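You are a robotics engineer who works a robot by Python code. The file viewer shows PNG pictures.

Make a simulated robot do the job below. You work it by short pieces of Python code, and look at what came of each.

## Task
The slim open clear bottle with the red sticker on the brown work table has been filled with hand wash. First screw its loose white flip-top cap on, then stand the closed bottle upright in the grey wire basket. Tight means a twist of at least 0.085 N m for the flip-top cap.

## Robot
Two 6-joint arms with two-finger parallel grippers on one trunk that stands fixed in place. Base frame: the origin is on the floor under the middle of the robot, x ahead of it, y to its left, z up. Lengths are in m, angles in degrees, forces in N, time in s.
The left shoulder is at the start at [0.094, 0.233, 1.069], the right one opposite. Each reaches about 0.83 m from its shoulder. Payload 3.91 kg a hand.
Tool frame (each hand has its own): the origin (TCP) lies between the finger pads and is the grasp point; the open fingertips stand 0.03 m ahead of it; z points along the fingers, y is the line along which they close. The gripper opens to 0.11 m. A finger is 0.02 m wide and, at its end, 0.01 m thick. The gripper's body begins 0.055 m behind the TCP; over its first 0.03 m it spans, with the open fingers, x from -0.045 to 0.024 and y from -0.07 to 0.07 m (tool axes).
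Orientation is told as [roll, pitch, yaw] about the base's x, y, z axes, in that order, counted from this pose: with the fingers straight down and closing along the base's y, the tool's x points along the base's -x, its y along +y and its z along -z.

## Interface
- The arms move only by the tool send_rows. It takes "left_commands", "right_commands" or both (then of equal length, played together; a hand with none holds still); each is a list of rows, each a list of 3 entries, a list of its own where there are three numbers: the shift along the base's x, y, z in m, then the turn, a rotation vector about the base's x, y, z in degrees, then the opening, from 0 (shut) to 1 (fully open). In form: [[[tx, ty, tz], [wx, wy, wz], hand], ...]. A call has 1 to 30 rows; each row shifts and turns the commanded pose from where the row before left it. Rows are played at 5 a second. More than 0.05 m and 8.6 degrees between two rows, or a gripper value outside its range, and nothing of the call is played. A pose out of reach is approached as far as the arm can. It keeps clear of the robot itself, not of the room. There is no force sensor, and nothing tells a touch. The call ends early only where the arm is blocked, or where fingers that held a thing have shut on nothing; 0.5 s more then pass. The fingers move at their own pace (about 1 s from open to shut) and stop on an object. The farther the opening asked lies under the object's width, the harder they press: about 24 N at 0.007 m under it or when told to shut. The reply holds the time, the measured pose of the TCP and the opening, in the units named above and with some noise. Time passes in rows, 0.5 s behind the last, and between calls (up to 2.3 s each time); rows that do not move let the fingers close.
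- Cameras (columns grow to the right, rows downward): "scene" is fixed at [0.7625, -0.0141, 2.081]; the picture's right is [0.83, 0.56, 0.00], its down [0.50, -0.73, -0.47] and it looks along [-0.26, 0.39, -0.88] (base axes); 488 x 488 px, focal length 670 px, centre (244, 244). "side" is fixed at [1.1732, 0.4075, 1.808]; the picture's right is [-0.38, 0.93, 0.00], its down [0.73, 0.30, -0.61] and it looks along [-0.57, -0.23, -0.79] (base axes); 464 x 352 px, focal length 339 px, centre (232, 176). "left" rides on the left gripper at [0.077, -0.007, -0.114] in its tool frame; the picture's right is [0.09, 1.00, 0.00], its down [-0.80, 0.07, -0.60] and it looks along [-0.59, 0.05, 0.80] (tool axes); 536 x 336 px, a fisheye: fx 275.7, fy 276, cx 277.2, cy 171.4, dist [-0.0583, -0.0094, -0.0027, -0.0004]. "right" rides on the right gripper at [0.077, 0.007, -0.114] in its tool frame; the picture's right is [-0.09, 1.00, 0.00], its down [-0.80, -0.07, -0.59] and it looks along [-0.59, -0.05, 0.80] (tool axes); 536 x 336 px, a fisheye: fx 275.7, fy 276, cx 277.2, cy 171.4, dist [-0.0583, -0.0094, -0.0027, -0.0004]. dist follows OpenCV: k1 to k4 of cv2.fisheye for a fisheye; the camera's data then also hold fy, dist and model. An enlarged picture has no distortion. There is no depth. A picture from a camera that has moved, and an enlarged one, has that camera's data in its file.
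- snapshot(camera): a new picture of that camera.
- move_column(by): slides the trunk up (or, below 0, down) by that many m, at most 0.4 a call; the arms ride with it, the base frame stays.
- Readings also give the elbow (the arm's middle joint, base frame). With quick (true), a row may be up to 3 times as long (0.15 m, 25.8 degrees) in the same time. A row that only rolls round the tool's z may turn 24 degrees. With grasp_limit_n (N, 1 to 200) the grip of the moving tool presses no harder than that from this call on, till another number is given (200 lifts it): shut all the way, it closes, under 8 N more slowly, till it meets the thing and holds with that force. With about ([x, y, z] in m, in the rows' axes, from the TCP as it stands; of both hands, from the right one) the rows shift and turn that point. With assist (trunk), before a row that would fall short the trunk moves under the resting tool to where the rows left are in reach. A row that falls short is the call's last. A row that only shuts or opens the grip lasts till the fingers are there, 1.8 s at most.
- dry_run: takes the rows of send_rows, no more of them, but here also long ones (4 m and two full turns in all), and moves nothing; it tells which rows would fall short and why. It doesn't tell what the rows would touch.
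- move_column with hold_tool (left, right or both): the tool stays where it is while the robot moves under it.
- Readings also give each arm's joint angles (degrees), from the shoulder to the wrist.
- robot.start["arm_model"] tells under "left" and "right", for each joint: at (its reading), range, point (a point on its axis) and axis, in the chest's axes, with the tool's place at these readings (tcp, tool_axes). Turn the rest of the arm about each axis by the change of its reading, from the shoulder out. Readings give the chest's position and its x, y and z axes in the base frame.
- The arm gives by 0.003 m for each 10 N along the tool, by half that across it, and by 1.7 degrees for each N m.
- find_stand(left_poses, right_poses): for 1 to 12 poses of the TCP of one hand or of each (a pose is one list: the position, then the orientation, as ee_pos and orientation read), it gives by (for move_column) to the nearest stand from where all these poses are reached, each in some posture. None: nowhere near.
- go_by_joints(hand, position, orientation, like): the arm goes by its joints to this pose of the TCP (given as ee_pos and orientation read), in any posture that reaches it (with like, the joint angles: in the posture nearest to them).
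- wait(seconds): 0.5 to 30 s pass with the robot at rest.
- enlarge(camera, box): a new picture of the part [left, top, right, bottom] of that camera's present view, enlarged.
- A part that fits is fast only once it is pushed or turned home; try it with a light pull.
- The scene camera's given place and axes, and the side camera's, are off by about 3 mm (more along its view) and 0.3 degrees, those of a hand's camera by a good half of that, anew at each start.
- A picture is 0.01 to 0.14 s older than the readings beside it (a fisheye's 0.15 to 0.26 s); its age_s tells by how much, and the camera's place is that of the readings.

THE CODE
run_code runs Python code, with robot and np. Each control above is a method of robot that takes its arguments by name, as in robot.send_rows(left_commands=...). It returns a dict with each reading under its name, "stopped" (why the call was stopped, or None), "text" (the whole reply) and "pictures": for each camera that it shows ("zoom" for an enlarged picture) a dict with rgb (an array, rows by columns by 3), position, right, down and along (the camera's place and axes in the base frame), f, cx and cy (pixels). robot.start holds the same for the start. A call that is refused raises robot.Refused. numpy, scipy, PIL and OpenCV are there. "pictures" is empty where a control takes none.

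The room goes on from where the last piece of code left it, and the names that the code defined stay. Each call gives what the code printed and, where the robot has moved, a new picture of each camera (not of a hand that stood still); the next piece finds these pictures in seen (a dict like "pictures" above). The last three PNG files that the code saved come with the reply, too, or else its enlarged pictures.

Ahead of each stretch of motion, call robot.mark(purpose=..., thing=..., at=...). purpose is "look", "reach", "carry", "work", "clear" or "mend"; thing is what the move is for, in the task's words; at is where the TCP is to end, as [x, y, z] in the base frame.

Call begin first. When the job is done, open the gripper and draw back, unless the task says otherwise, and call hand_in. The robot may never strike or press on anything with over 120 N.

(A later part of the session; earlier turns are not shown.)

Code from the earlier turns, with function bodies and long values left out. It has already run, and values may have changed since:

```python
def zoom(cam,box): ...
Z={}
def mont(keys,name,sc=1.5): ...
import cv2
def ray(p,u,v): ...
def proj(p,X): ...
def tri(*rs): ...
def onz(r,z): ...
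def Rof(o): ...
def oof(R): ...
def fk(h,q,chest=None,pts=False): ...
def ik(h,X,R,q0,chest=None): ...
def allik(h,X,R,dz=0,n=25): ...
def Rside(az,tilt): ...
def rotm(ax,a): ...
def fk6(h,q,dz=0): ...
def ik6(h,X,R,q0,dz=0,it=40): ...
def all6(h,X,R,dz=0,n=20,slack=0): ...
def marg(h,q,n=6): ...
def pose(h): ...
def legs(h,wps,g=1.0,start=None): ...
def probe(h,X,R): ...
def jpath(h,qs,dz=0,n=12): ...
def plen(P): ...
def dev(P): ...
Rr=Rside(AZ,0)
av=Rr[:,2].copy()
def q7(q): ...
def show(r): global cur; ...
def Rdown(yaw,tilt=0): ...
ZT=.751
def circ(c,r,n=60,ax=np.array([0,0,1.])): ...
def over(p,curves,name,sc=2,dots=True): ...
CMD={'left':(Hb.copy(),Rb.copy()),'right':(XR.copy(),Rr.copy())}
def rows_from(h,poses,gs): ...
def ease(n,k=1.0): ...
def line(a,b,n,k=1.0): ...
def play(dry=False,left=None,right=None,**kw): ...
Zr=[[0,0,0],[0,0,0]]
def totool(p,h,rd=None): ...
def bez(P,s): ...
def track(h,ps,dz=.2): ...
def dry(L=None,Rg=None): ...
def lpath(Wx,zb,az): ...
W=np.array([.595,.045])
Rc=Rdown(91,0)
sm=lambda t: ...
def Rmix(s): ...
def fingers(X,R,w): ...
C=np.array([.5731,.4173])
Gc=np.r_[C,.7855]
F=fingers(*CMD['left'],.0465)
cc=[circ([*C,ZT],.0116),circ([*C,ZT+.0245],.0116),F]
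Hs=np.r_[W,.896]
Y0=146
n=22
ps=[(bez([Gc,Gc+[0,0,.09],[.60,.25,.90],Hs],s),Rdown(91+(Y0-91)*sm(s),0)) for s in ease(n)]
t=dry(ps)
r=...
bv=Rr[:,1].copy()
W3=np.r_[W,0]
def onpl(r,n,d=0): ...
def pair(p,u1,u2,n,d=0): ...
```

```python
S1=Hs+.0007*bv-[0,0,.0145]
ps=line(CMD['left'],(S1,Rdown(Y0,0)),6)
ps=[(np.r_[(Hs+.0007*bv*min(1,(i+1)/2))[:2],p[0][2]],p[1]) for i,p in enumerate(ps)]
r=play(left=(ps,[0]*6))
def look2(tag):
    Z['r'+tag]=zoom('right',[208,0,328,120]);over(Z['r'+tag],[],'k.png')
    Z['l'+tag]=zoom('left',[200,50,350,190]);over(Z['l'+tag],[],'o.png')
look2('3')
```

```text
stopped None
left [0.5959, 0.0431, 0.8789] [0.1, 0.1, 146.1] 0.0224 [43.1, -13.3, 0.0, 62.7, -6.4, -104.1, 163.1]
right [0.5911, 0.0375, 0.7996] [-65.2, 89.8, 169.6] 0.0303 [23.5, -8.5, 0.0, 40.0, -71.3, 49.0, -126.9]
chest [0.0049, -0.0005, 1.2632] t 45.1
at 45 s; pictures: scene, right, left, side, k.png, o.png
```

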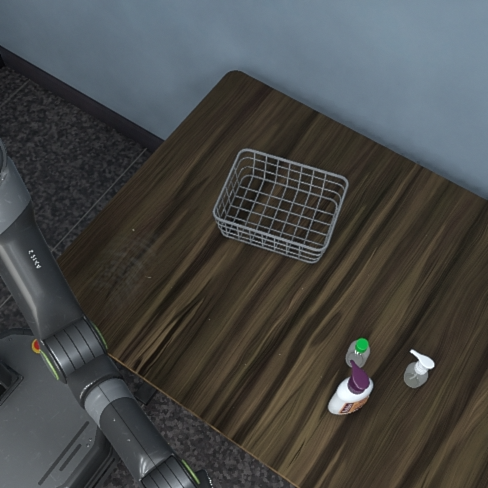

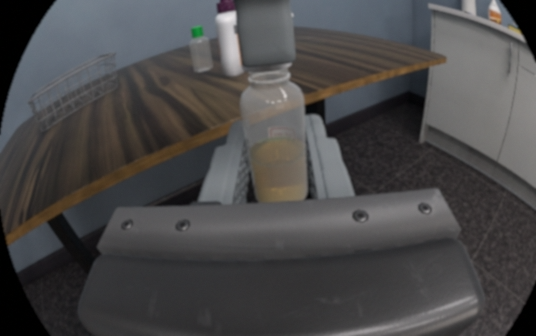

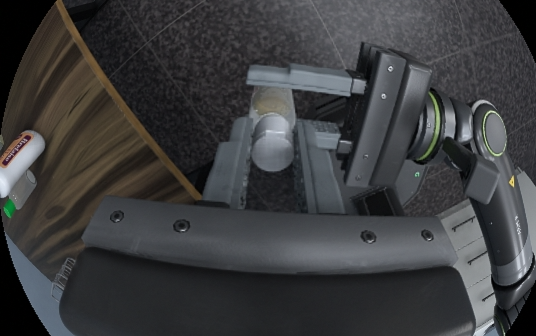

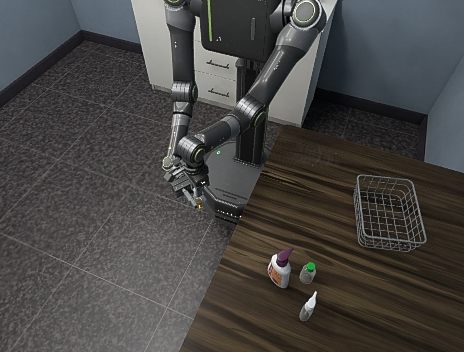

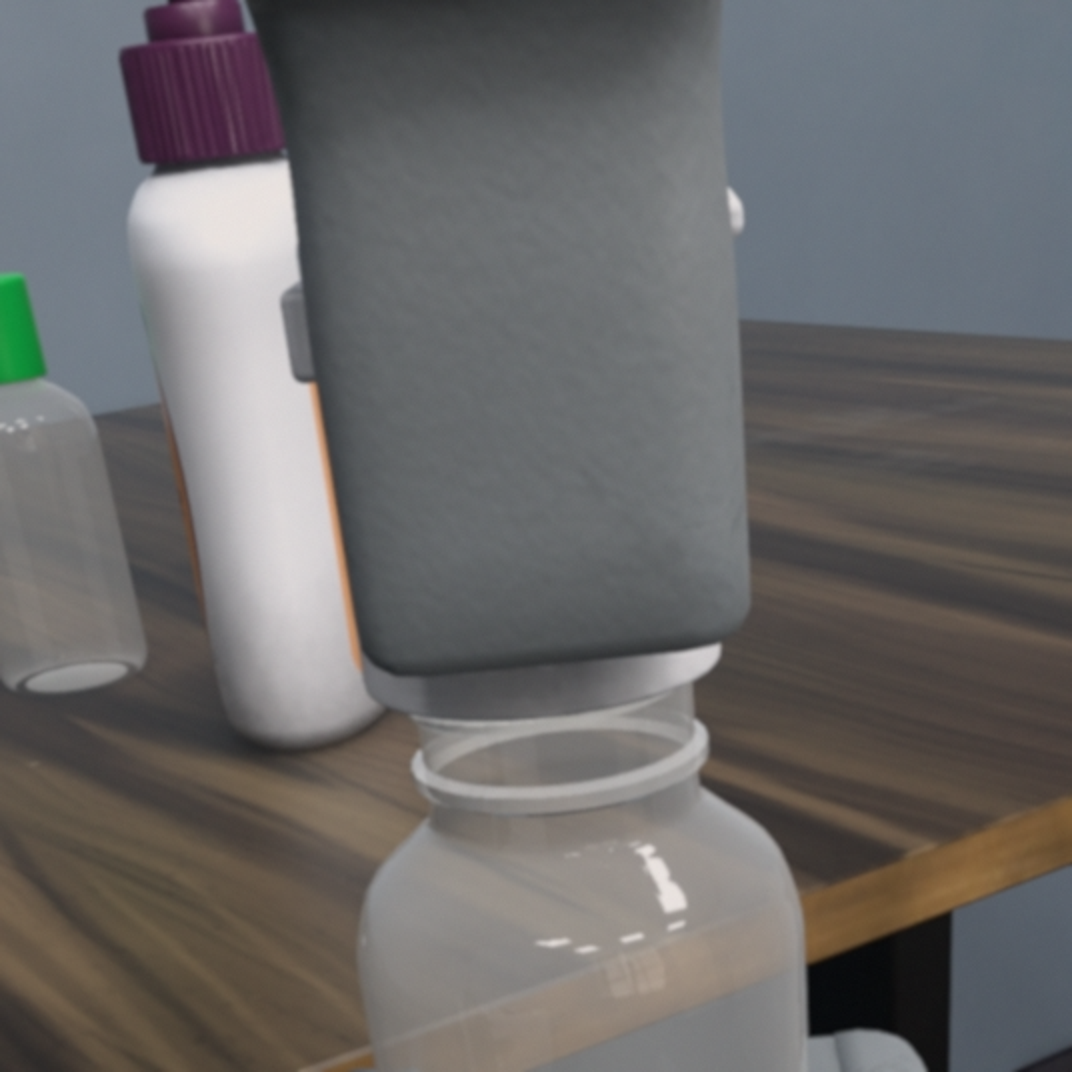

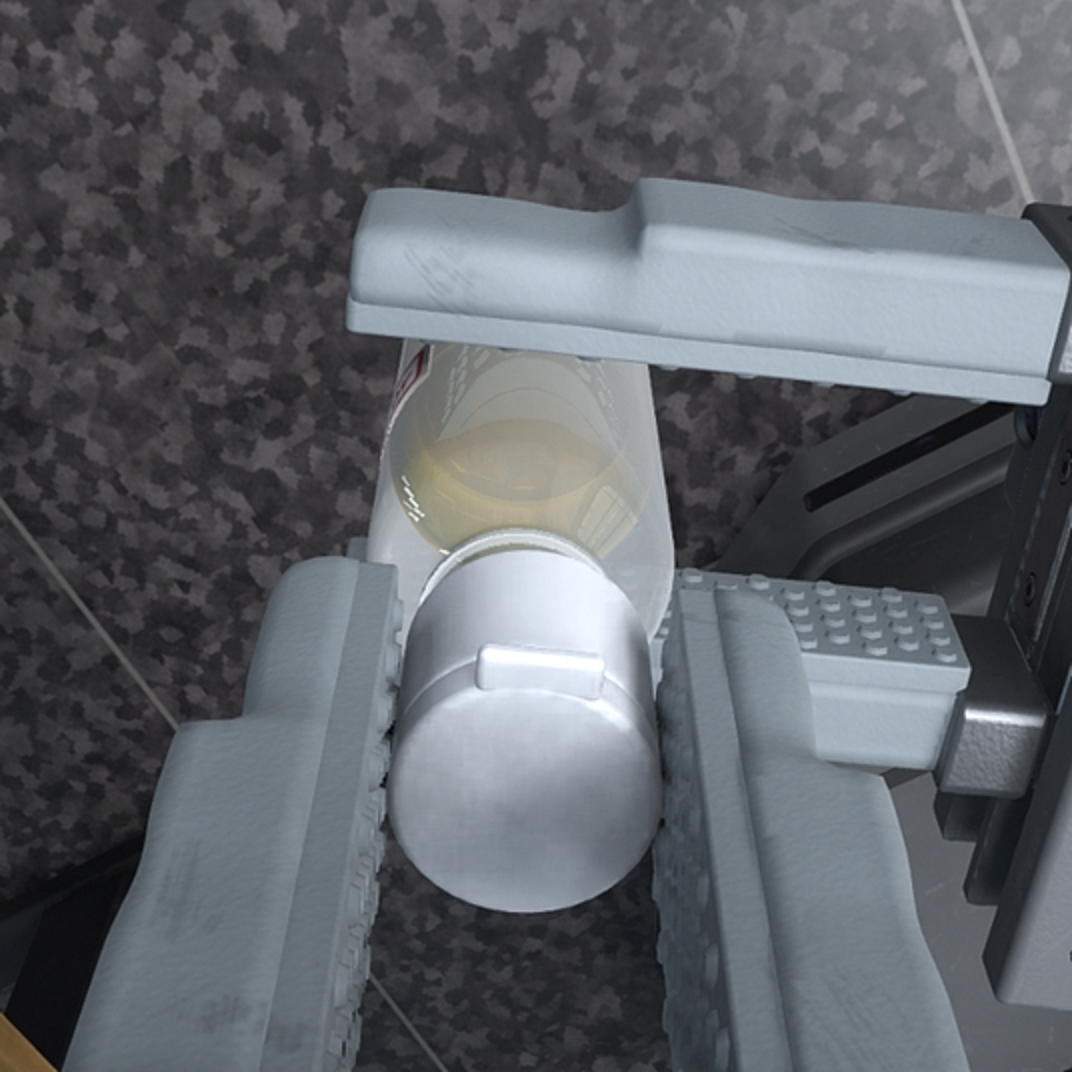

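```python
S2=S1+.0005*bv+.0005*av-[0,0,.003]
ps=line(CMD['left'],(S2,Rdown(Y0,0)),3)
r=play(left=(ps,[0]*3))
look2('4')
def shift(p,q,box):
    l,t,r_,b=[v//2 for v in box]
    A=cv2.cvtColor(p['rgb'],cv2.COLOR_RGB2GRAY).astype(np.float32);B_=cv2.cvtColor(q['rgb'],cv2.COLOR_RGB2GRAY).astype(np.float32)
    m=cv2.matchTemplate(B_,A[t:b,l:r_],cv2.TM_CCOEFF_NORMED);_,mx,_,(x,y)=cv2.minMaxLoc(m)
    M=np.array([[1,0,x],[0,1,y]],np.float32)
    try: _,M=cv2.findTransformECC(A[t:b,l:r_],B_,M,cv2.MOTION_TRANSLATION)
    except Exception: pass
    return round(float(2*(M[0,2]-l)),1),round(float(2*(M[1,2]-t)),1),round(mx,2)
for k in ('r3','r4'): print(k,'bg',shift(Z['r2'],Z[k],(100,30,220,300)),'bottle',shift(Z['r2'],Z[k],(420,830,760,1000)))
print('finger',shift(Z['r3'],Z['r4'],(420,600,700,690)))
```

```text
stopped None
left [0.596, 0.0438, 0.8769] [0.1, 0.0, 146.1] 0.0224 [43.1, -13.1, 0.0, 62.1, -6.2, -103.6, 163.2]
right [0.5914, 0.0375, 0.7997] [-61.4, 89.7, 173.7] 0.0303 [23.5, -8.5, 0.0, 40.0, -71.3, 49.0, -126.8]
chest [0.0049, -0.0005, 1.2632] t 46.0
r3 bg (1.4, 0.1, 1.0) bottle (1.4, 0.2, 0.92)
r4 bg (-0.7, -0.6, 1.0) bottle (1.7, 0.2, 0.89)
finger (9.1, 67.2, 0.97)
at 46 s; pictures: scene, right, side, k.png, o.png
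```

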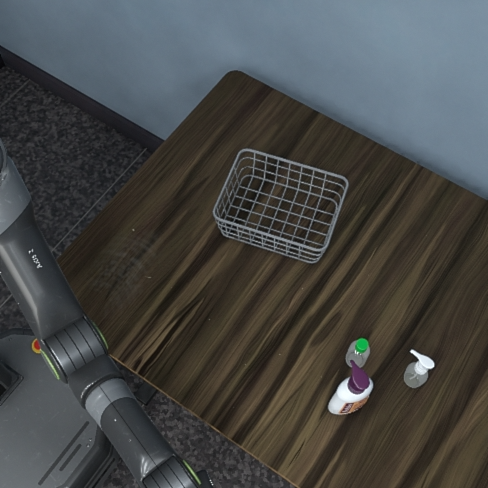

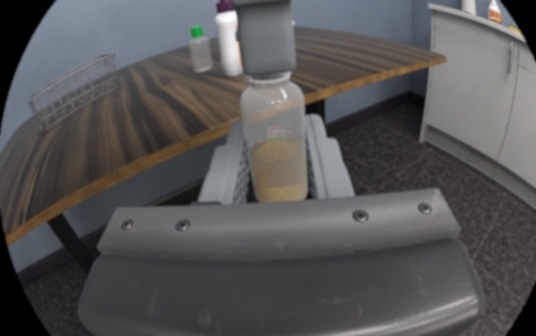

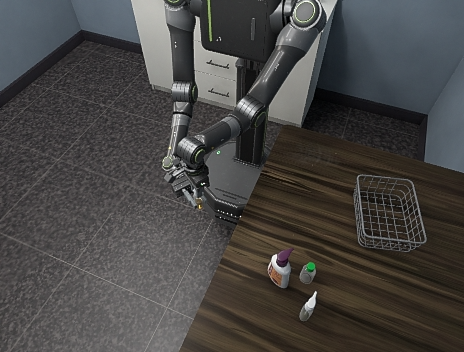

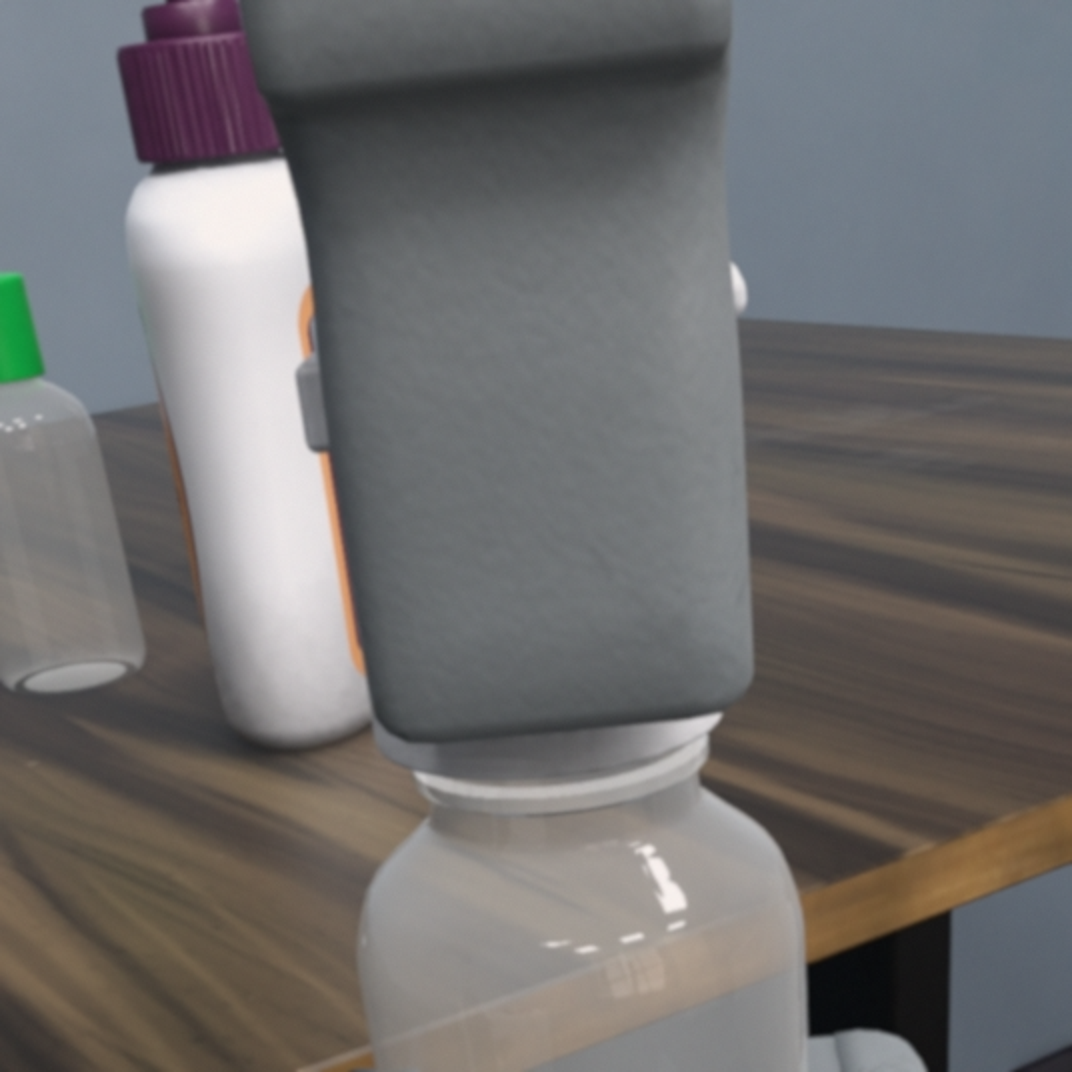

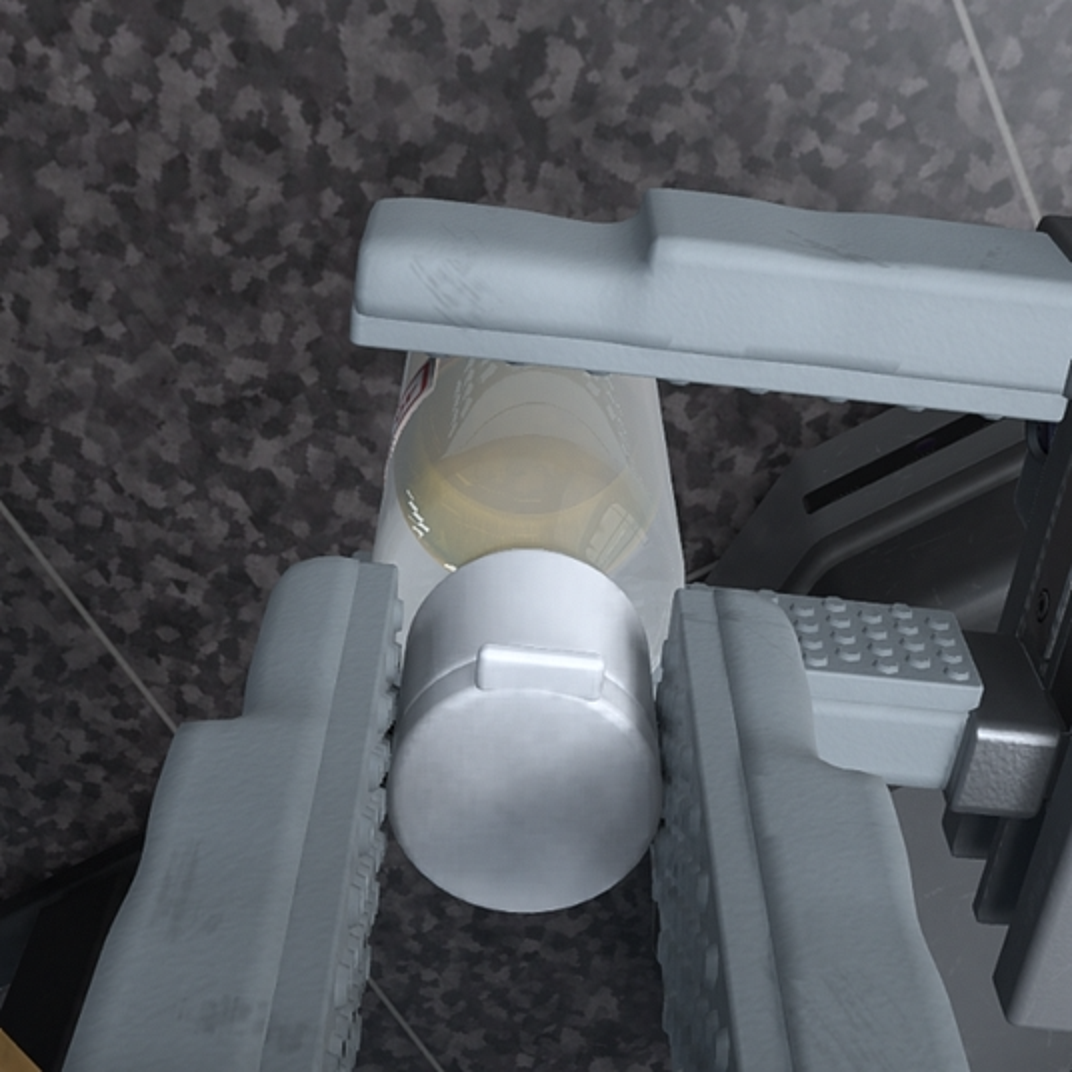

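```python
S3=S2+.0004*bv-[0,0,.0025]
ps=line(CMD['left'],(S3,Rdown(Y0,0)),3)
r=play(left=(ps,[0]*3))
look2('5')
print('bg',shift(Z['r2'],Z['r5'],(100,30,220,300)),'bottle',shift(Z['r2'],Z['r5'],(420,850,760,1000)))
print('finger',shift(Z['r3'],Z['r5'],(420,600,700,690)),'cap in left',shift(Z['l2'],Z['l5'],(460,630,620,720)))
```

```text
stopped None
left [0.596, 0.0431, 0.8728] [0.1, 0.0, 146.1] 0.0224 [43.1, -13.1, 0.0, 61.6, -6.3, -103.0, 163.2]
right [0.5913, 0.0373, 0.7996] [-68.1, 89.6, 166.9] 0.0303 [23.5, -8.4, 0.0, 40.1, -71.3, 49.0, -126.7]
chest [0.0049, -0.0006, 1.2632] t 46.9
bg (-1.8, -0.8, 1.0) bottle (2.1, 0.3, 0.83)
finger (0.7, 112.5, 0.94) cap in left (-0.1, 0.7, 0.99)
at 47 s; pictures: scene, right, side, k.png, o.png
```

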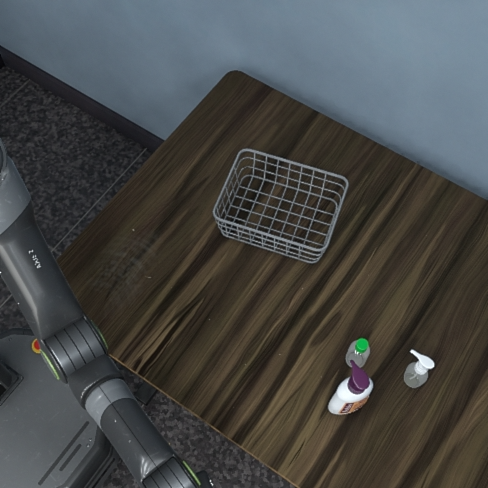

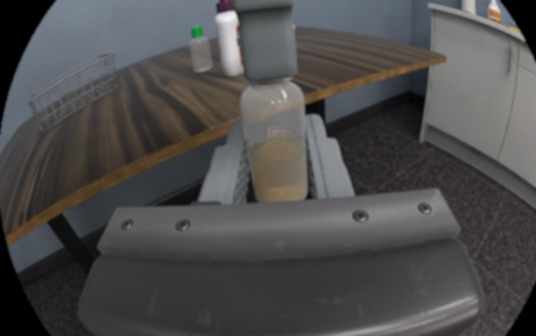

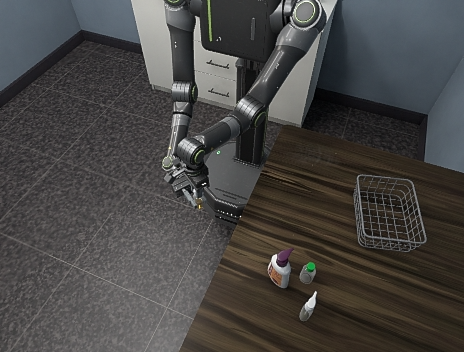

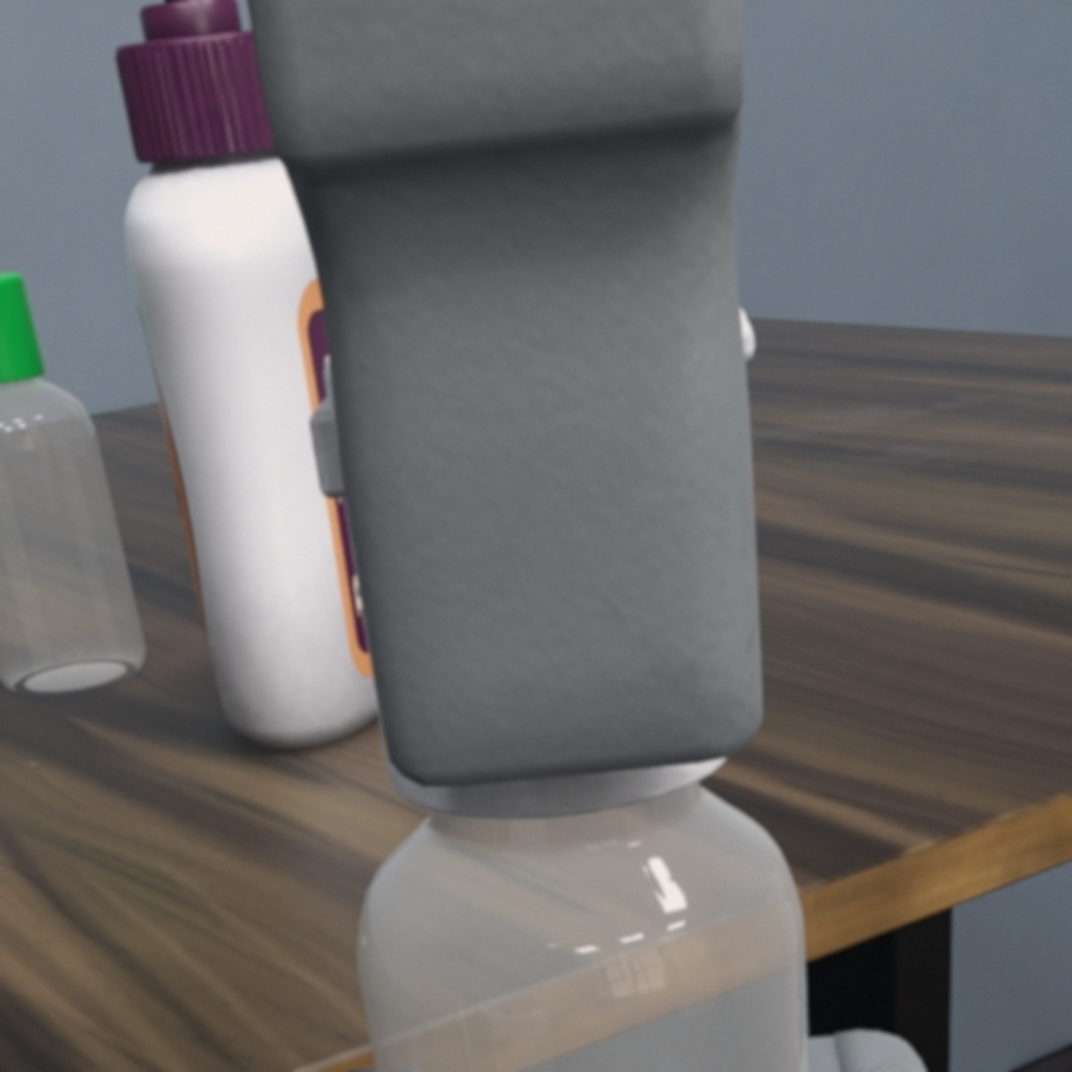

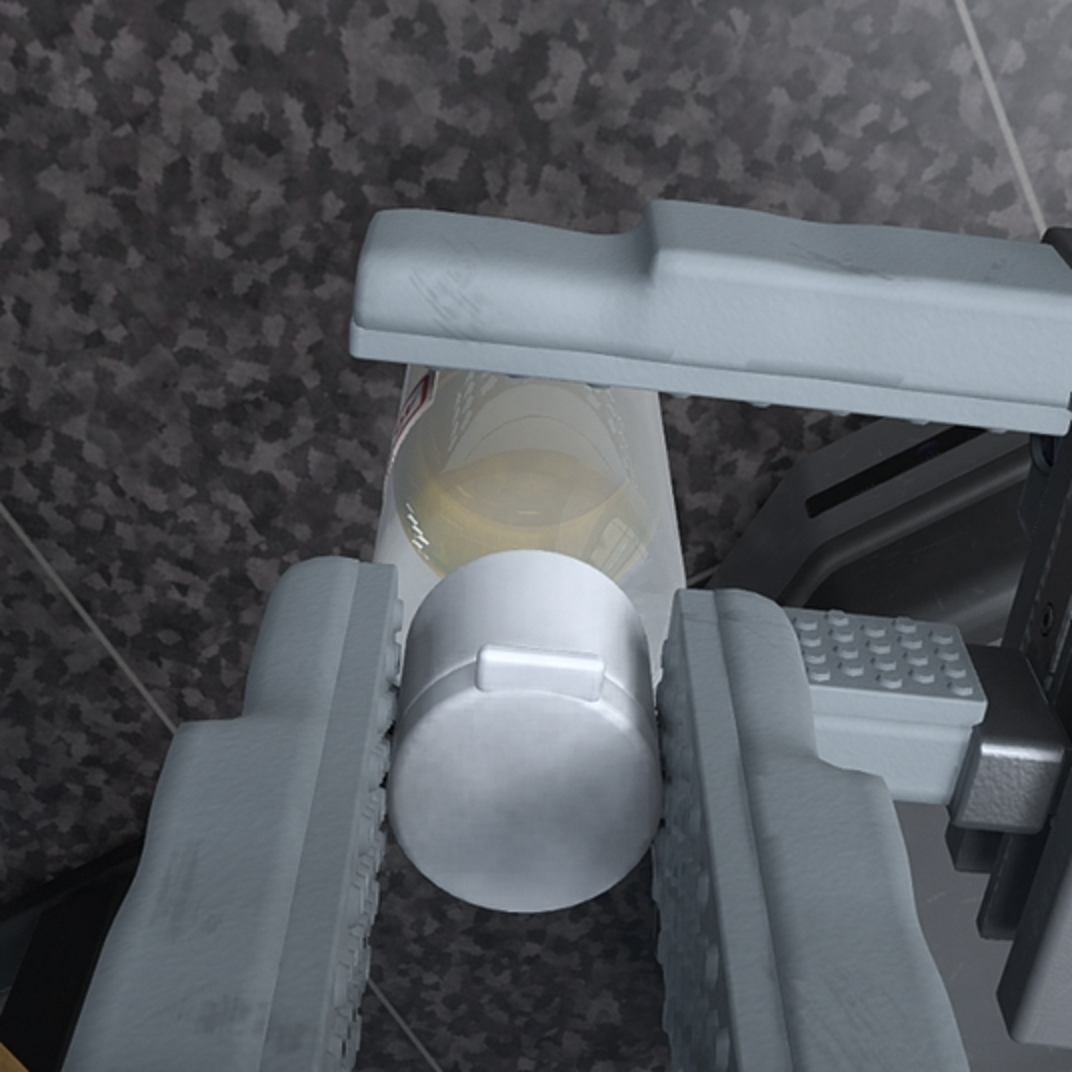

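```python
OFF=.0017
AX=S3-OFF*Rdown(Y0,0)[:,0]
def spose(th,pre=.0012,pitch=.003):
    R=Rdown(Y0-th,0)
    return AX+OFF*R[:,0]-np.array([0,0,pre*min(1,th/15)+pitch*th/360]),R
ps=[spose(t) for t in np.linspace(0,91,12)[1:]]
robot.mark(purpose='work',thing='white flip-top cap',at=spose(330)[0].tolist())
r=play(left=(ps,[0]*len(ps)))
look2('6')
def rep(k):
    print('bg',shift(Z['r2'],Z['r'+k],(0,270,80,420)),'bottle',shift(Z['r2'],Z['r'+k],(420,900,760,1060)),'cap in left',shift(Z['l2'],Z['l'+k],(460,630,620,720)))
rep('6')
```

```text
stopped None
left [0.5947, 0.044, 0.8736] [0.1, 0.1, 54.8] 0.0224 [42.8, -13.3, 0.0, 61.8, -6.6, -103.2, 71.7]
right [0.5898, 0.0365, 0.7995] [-54.1, 89.6, -179.2] 0.0303 [23.5, -8.5, 0.0, 40.0, -71.3, 48.9, -126.8]
chest [0.0048, -0.0005, 1.2632] t 49.5
bg (-4.1, -5.3, 0.96) bottle (-2.9, 0.3, 0.85) cap in left (-56.3, 43.2, 0.74)
at 49 s; pictures: scene, right, left, side, k.png, o.png
```

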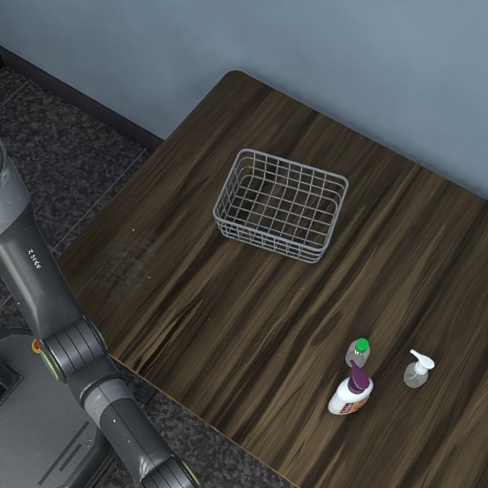

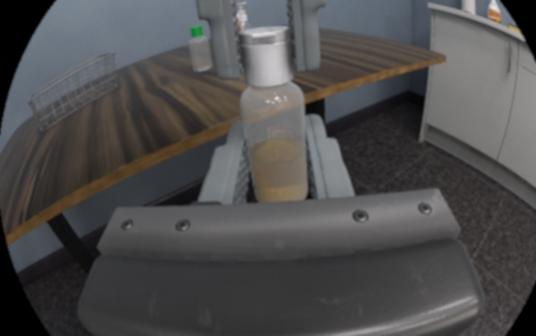

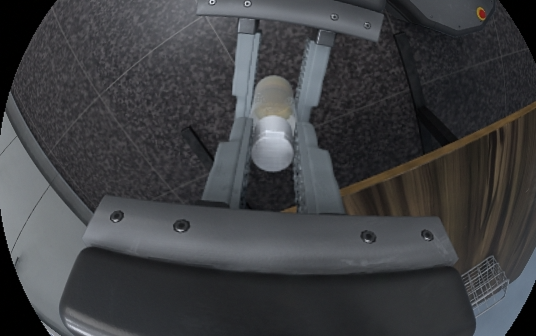

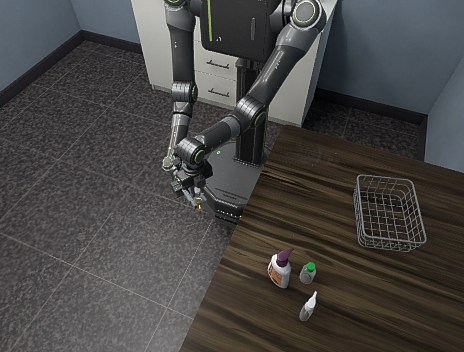

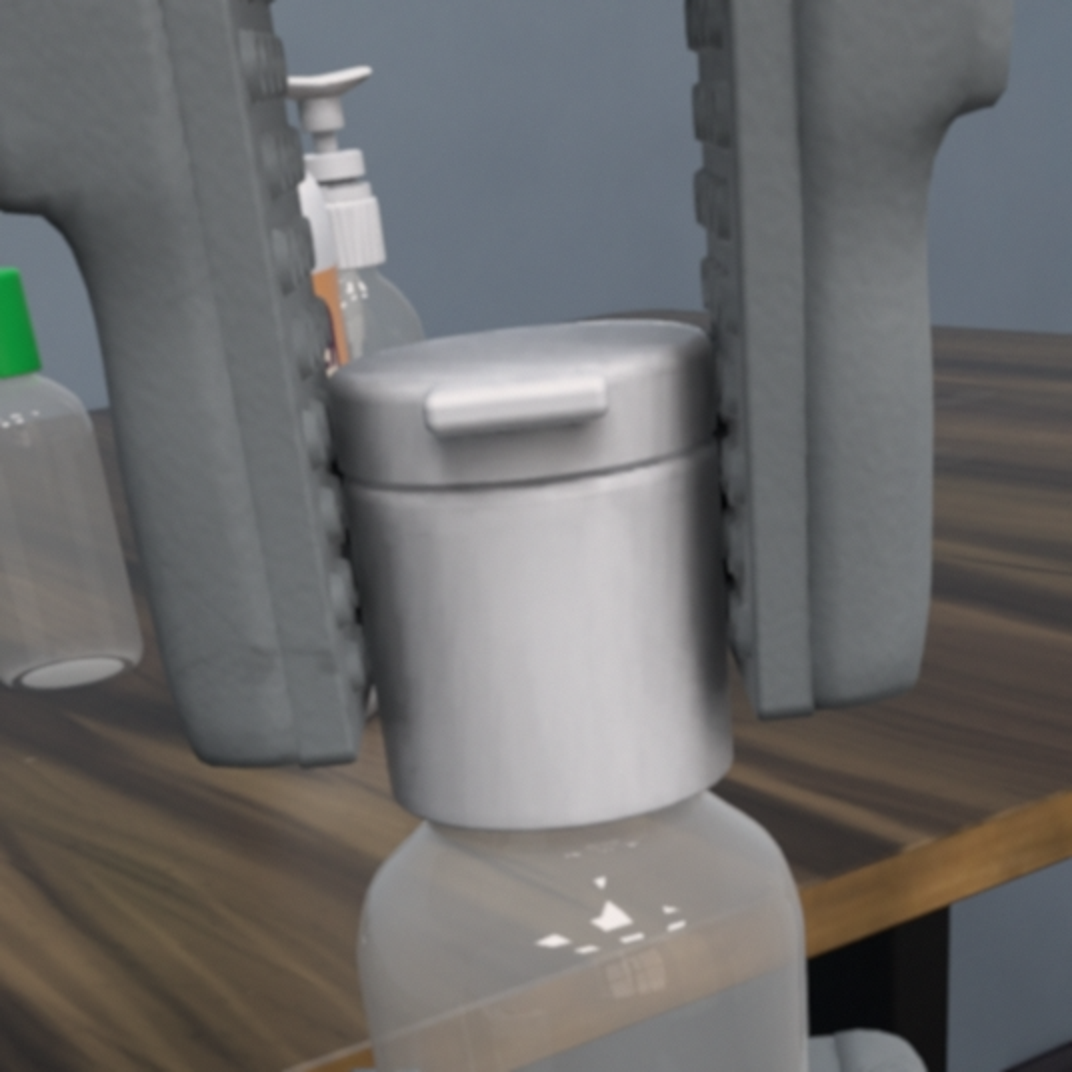

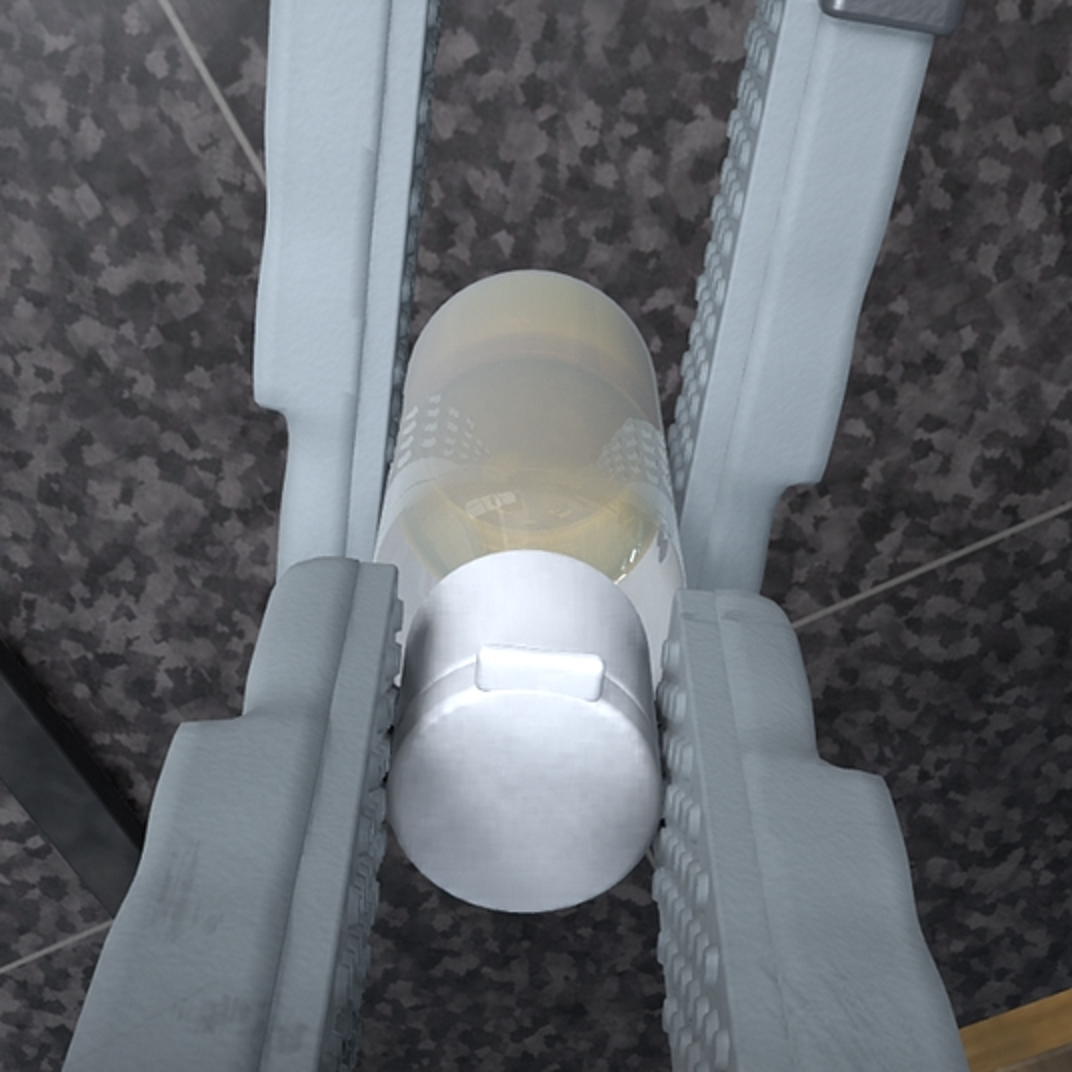

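```python
ps=[spose(t) for t in np.linspace(91,271,23)[1:]]
r=play(left=(ps,[0]*len(ps)))
look2('7');rep('7')
Z['s7']=zoom('right',[180,20,380,220]);mont(['r1','s7'],'b.png')
```

```text
stopped None
left [0.5959, 0.0454, 0.8721] [0.1, 0.2, -125.3] 0.0224 [42.7, -13.1, 0.0, 61.8, -6.6, -102.7, -108.5]
right [0.5895, 0.0365, 0.7996] [-55.9, 89.7, 178.9] 0.0303 [23.5, -8.5, 0.0, 40.0, -71.2, 48.9, -126.9]
chest [0.0049, -0.0005, 1.2632] t 54.2
bg (-2.8, -6.5, 0.98) bottle (-1.8, -0.3, 0.92) cap in left (-344.4, 204.1, 0.68)
at 54 s; pictures: scene, left, side, k.png, o.png, b.png
```

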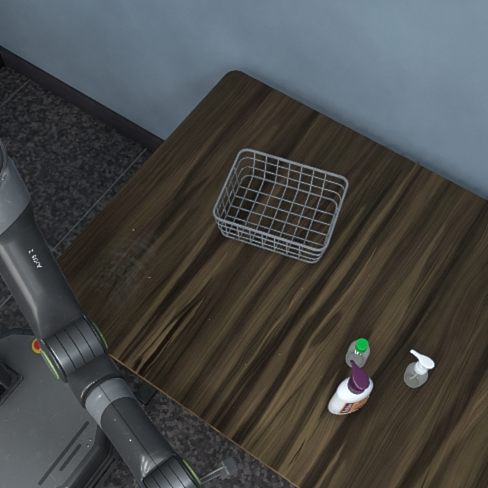

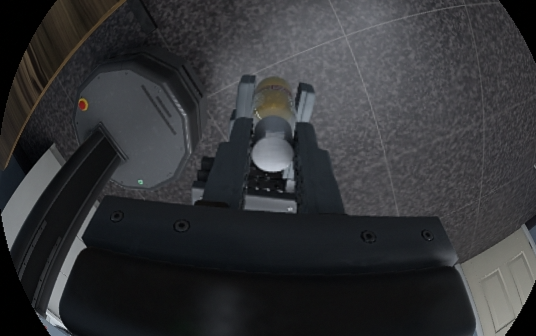

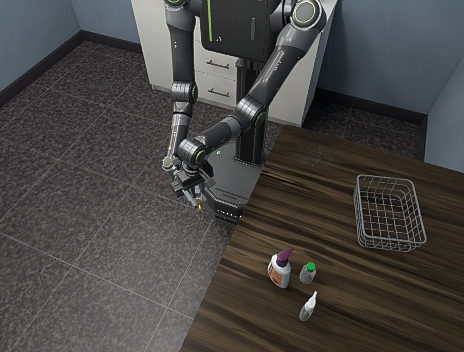

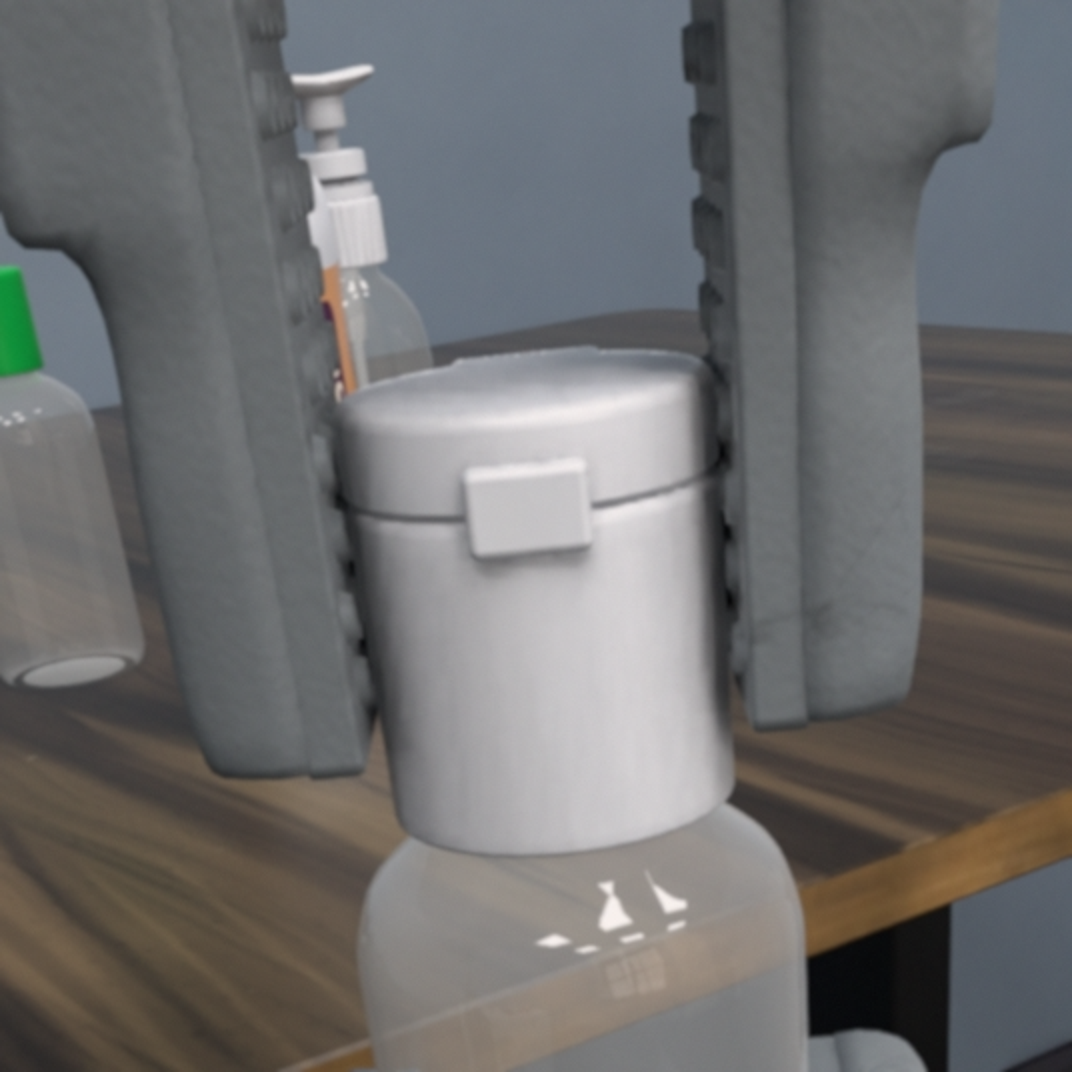

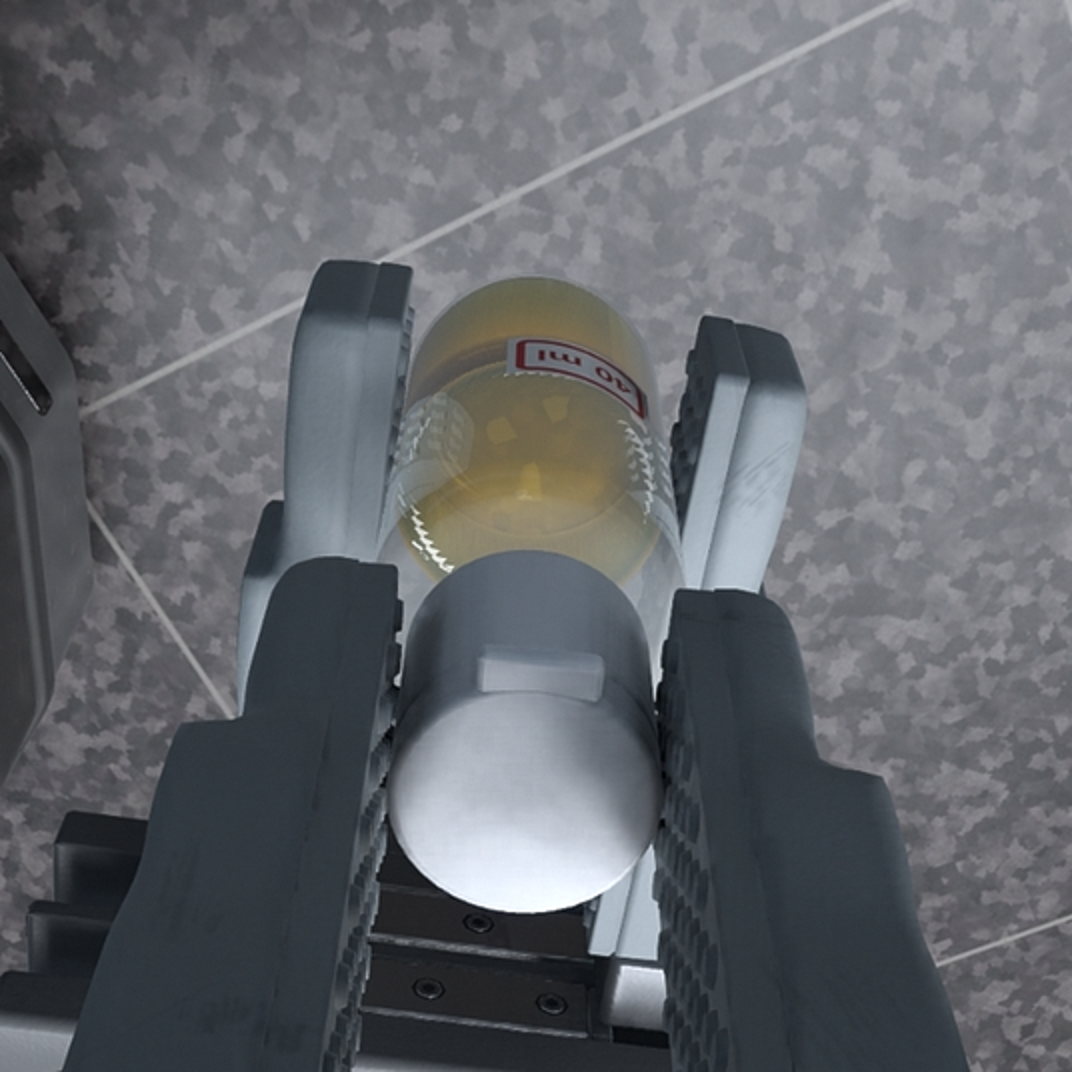

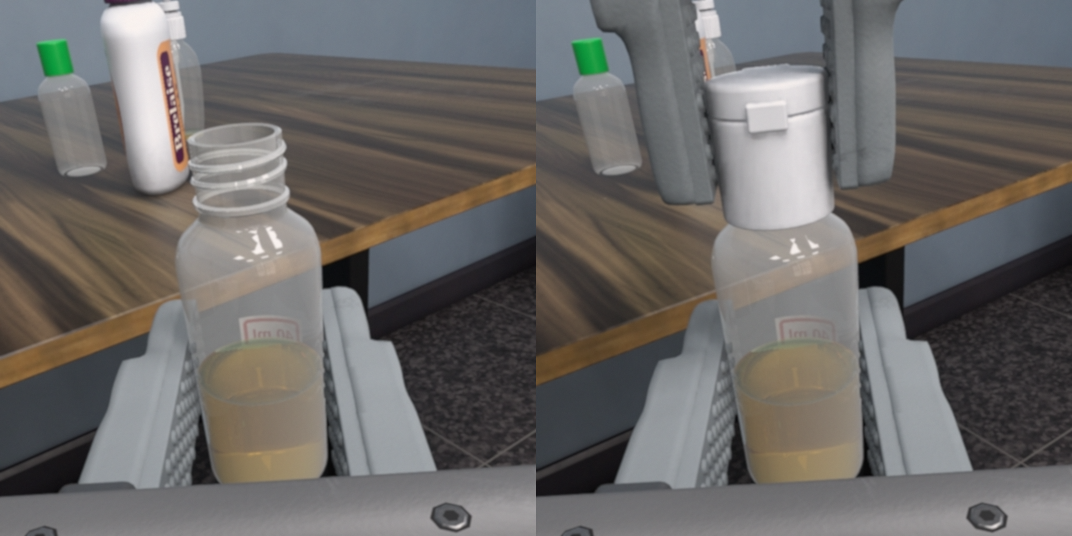

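```python
ps=[spose(t) for t in np.linspace(271,301,5)[1:]]
r=play(left=(ps,[0]*len(ps)))
Z['l8']=zoom('left',[200,50,350,190]);Z['s8']=zoom('right',[180,20,380,220]);mont(['l7','l8'],'o.png');mont(['s7','s8'],'b.png')
```

```text
stopped None
left [0.5958, 0.0454, 0.871] [0.0, 0.0, -155.4] 0.0224 [42.9, -13.1, 0.0, 61.2, -6.4, -102.5, -138.4]
right [0.5897, 0.0363, 0.7993] [-58.9, 89.7, 176.0] 0.0303 [23.5, -8.4, 0.0, 39.9, -71.2, 48.9, -126.9]
chest [0.0049, -0.0005, 1.2632] t 55.3
at 55 s; pictures: scene, right, left, side, o.png, b.png
```

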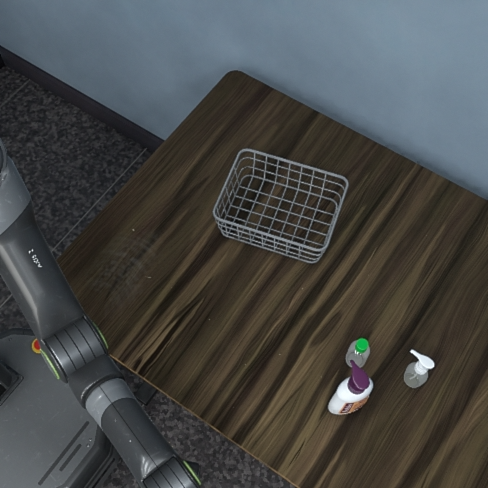

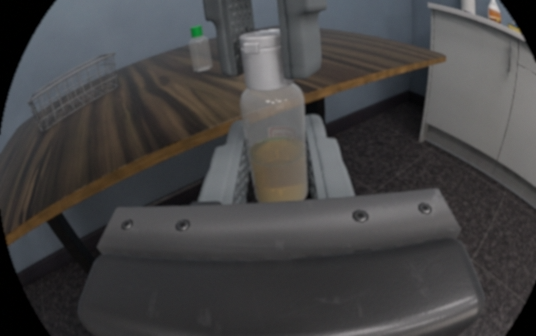

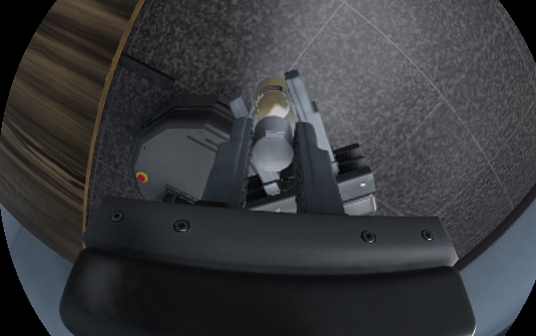

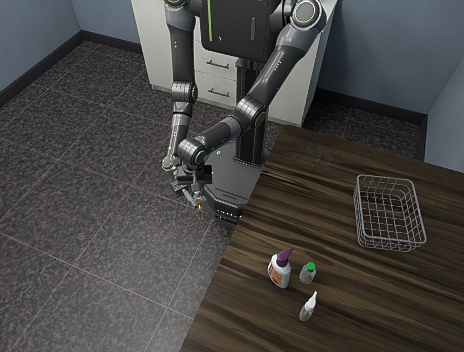

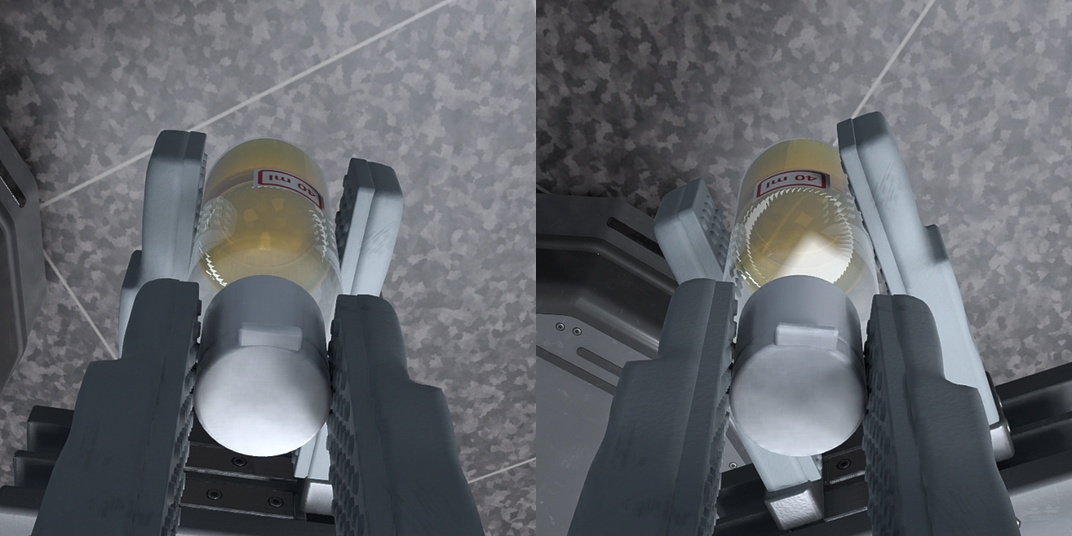

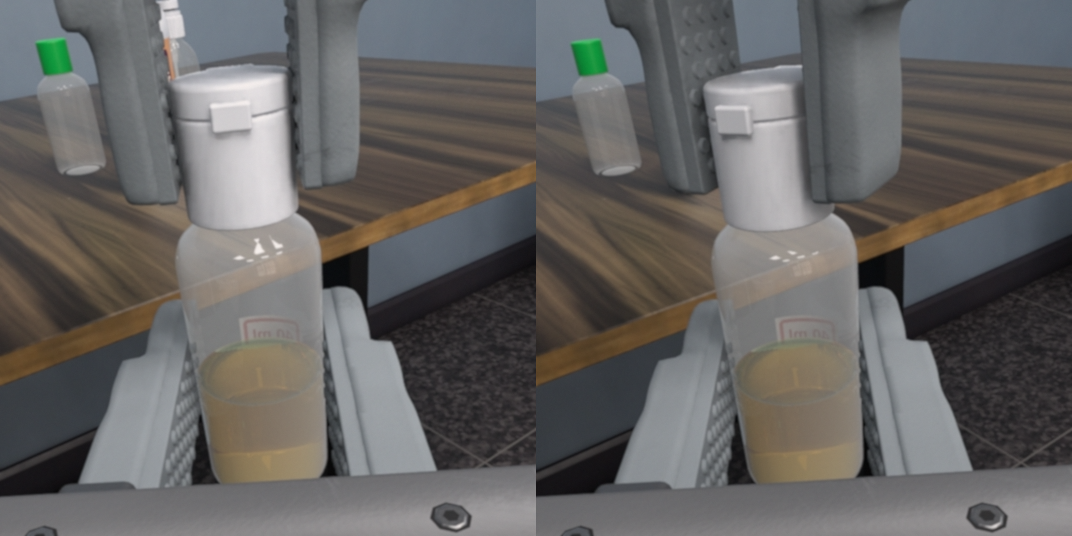

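```python
ps=[spose(t) for t in np.linspace(301,330,5)[1:]]
print(dry(ps))
r=play(left=(ps,[0]*len(ps)))
Z['l9']=zoom('left',[200,50,350,190]);Z['s9']=zoom('right',[180,20,380,220]);mont(['l8','l9'],'o.png');mont(['s8','s9'],'b.png')
```

```text
every row is in reach
stopped None
left [0.596, 0.0449, 0.8708] [0.0, -0.1, 175.9] 0.0224 [43.0, -13.0, 0.0, 61.0, -6.3, -102.4, -167.1]
right [0.5897, 0.0365, 0.7993] [-59.3, 89.6, 175.6] 0.0303 [23.5, -8.5, 0.0, 39.9, -71.2, 48.9, -126.8]
chest [0.0049, -0.0005, 1.2632] t 56.4
at 56 s; pictures: scene, left, side, o.png, b.png
```

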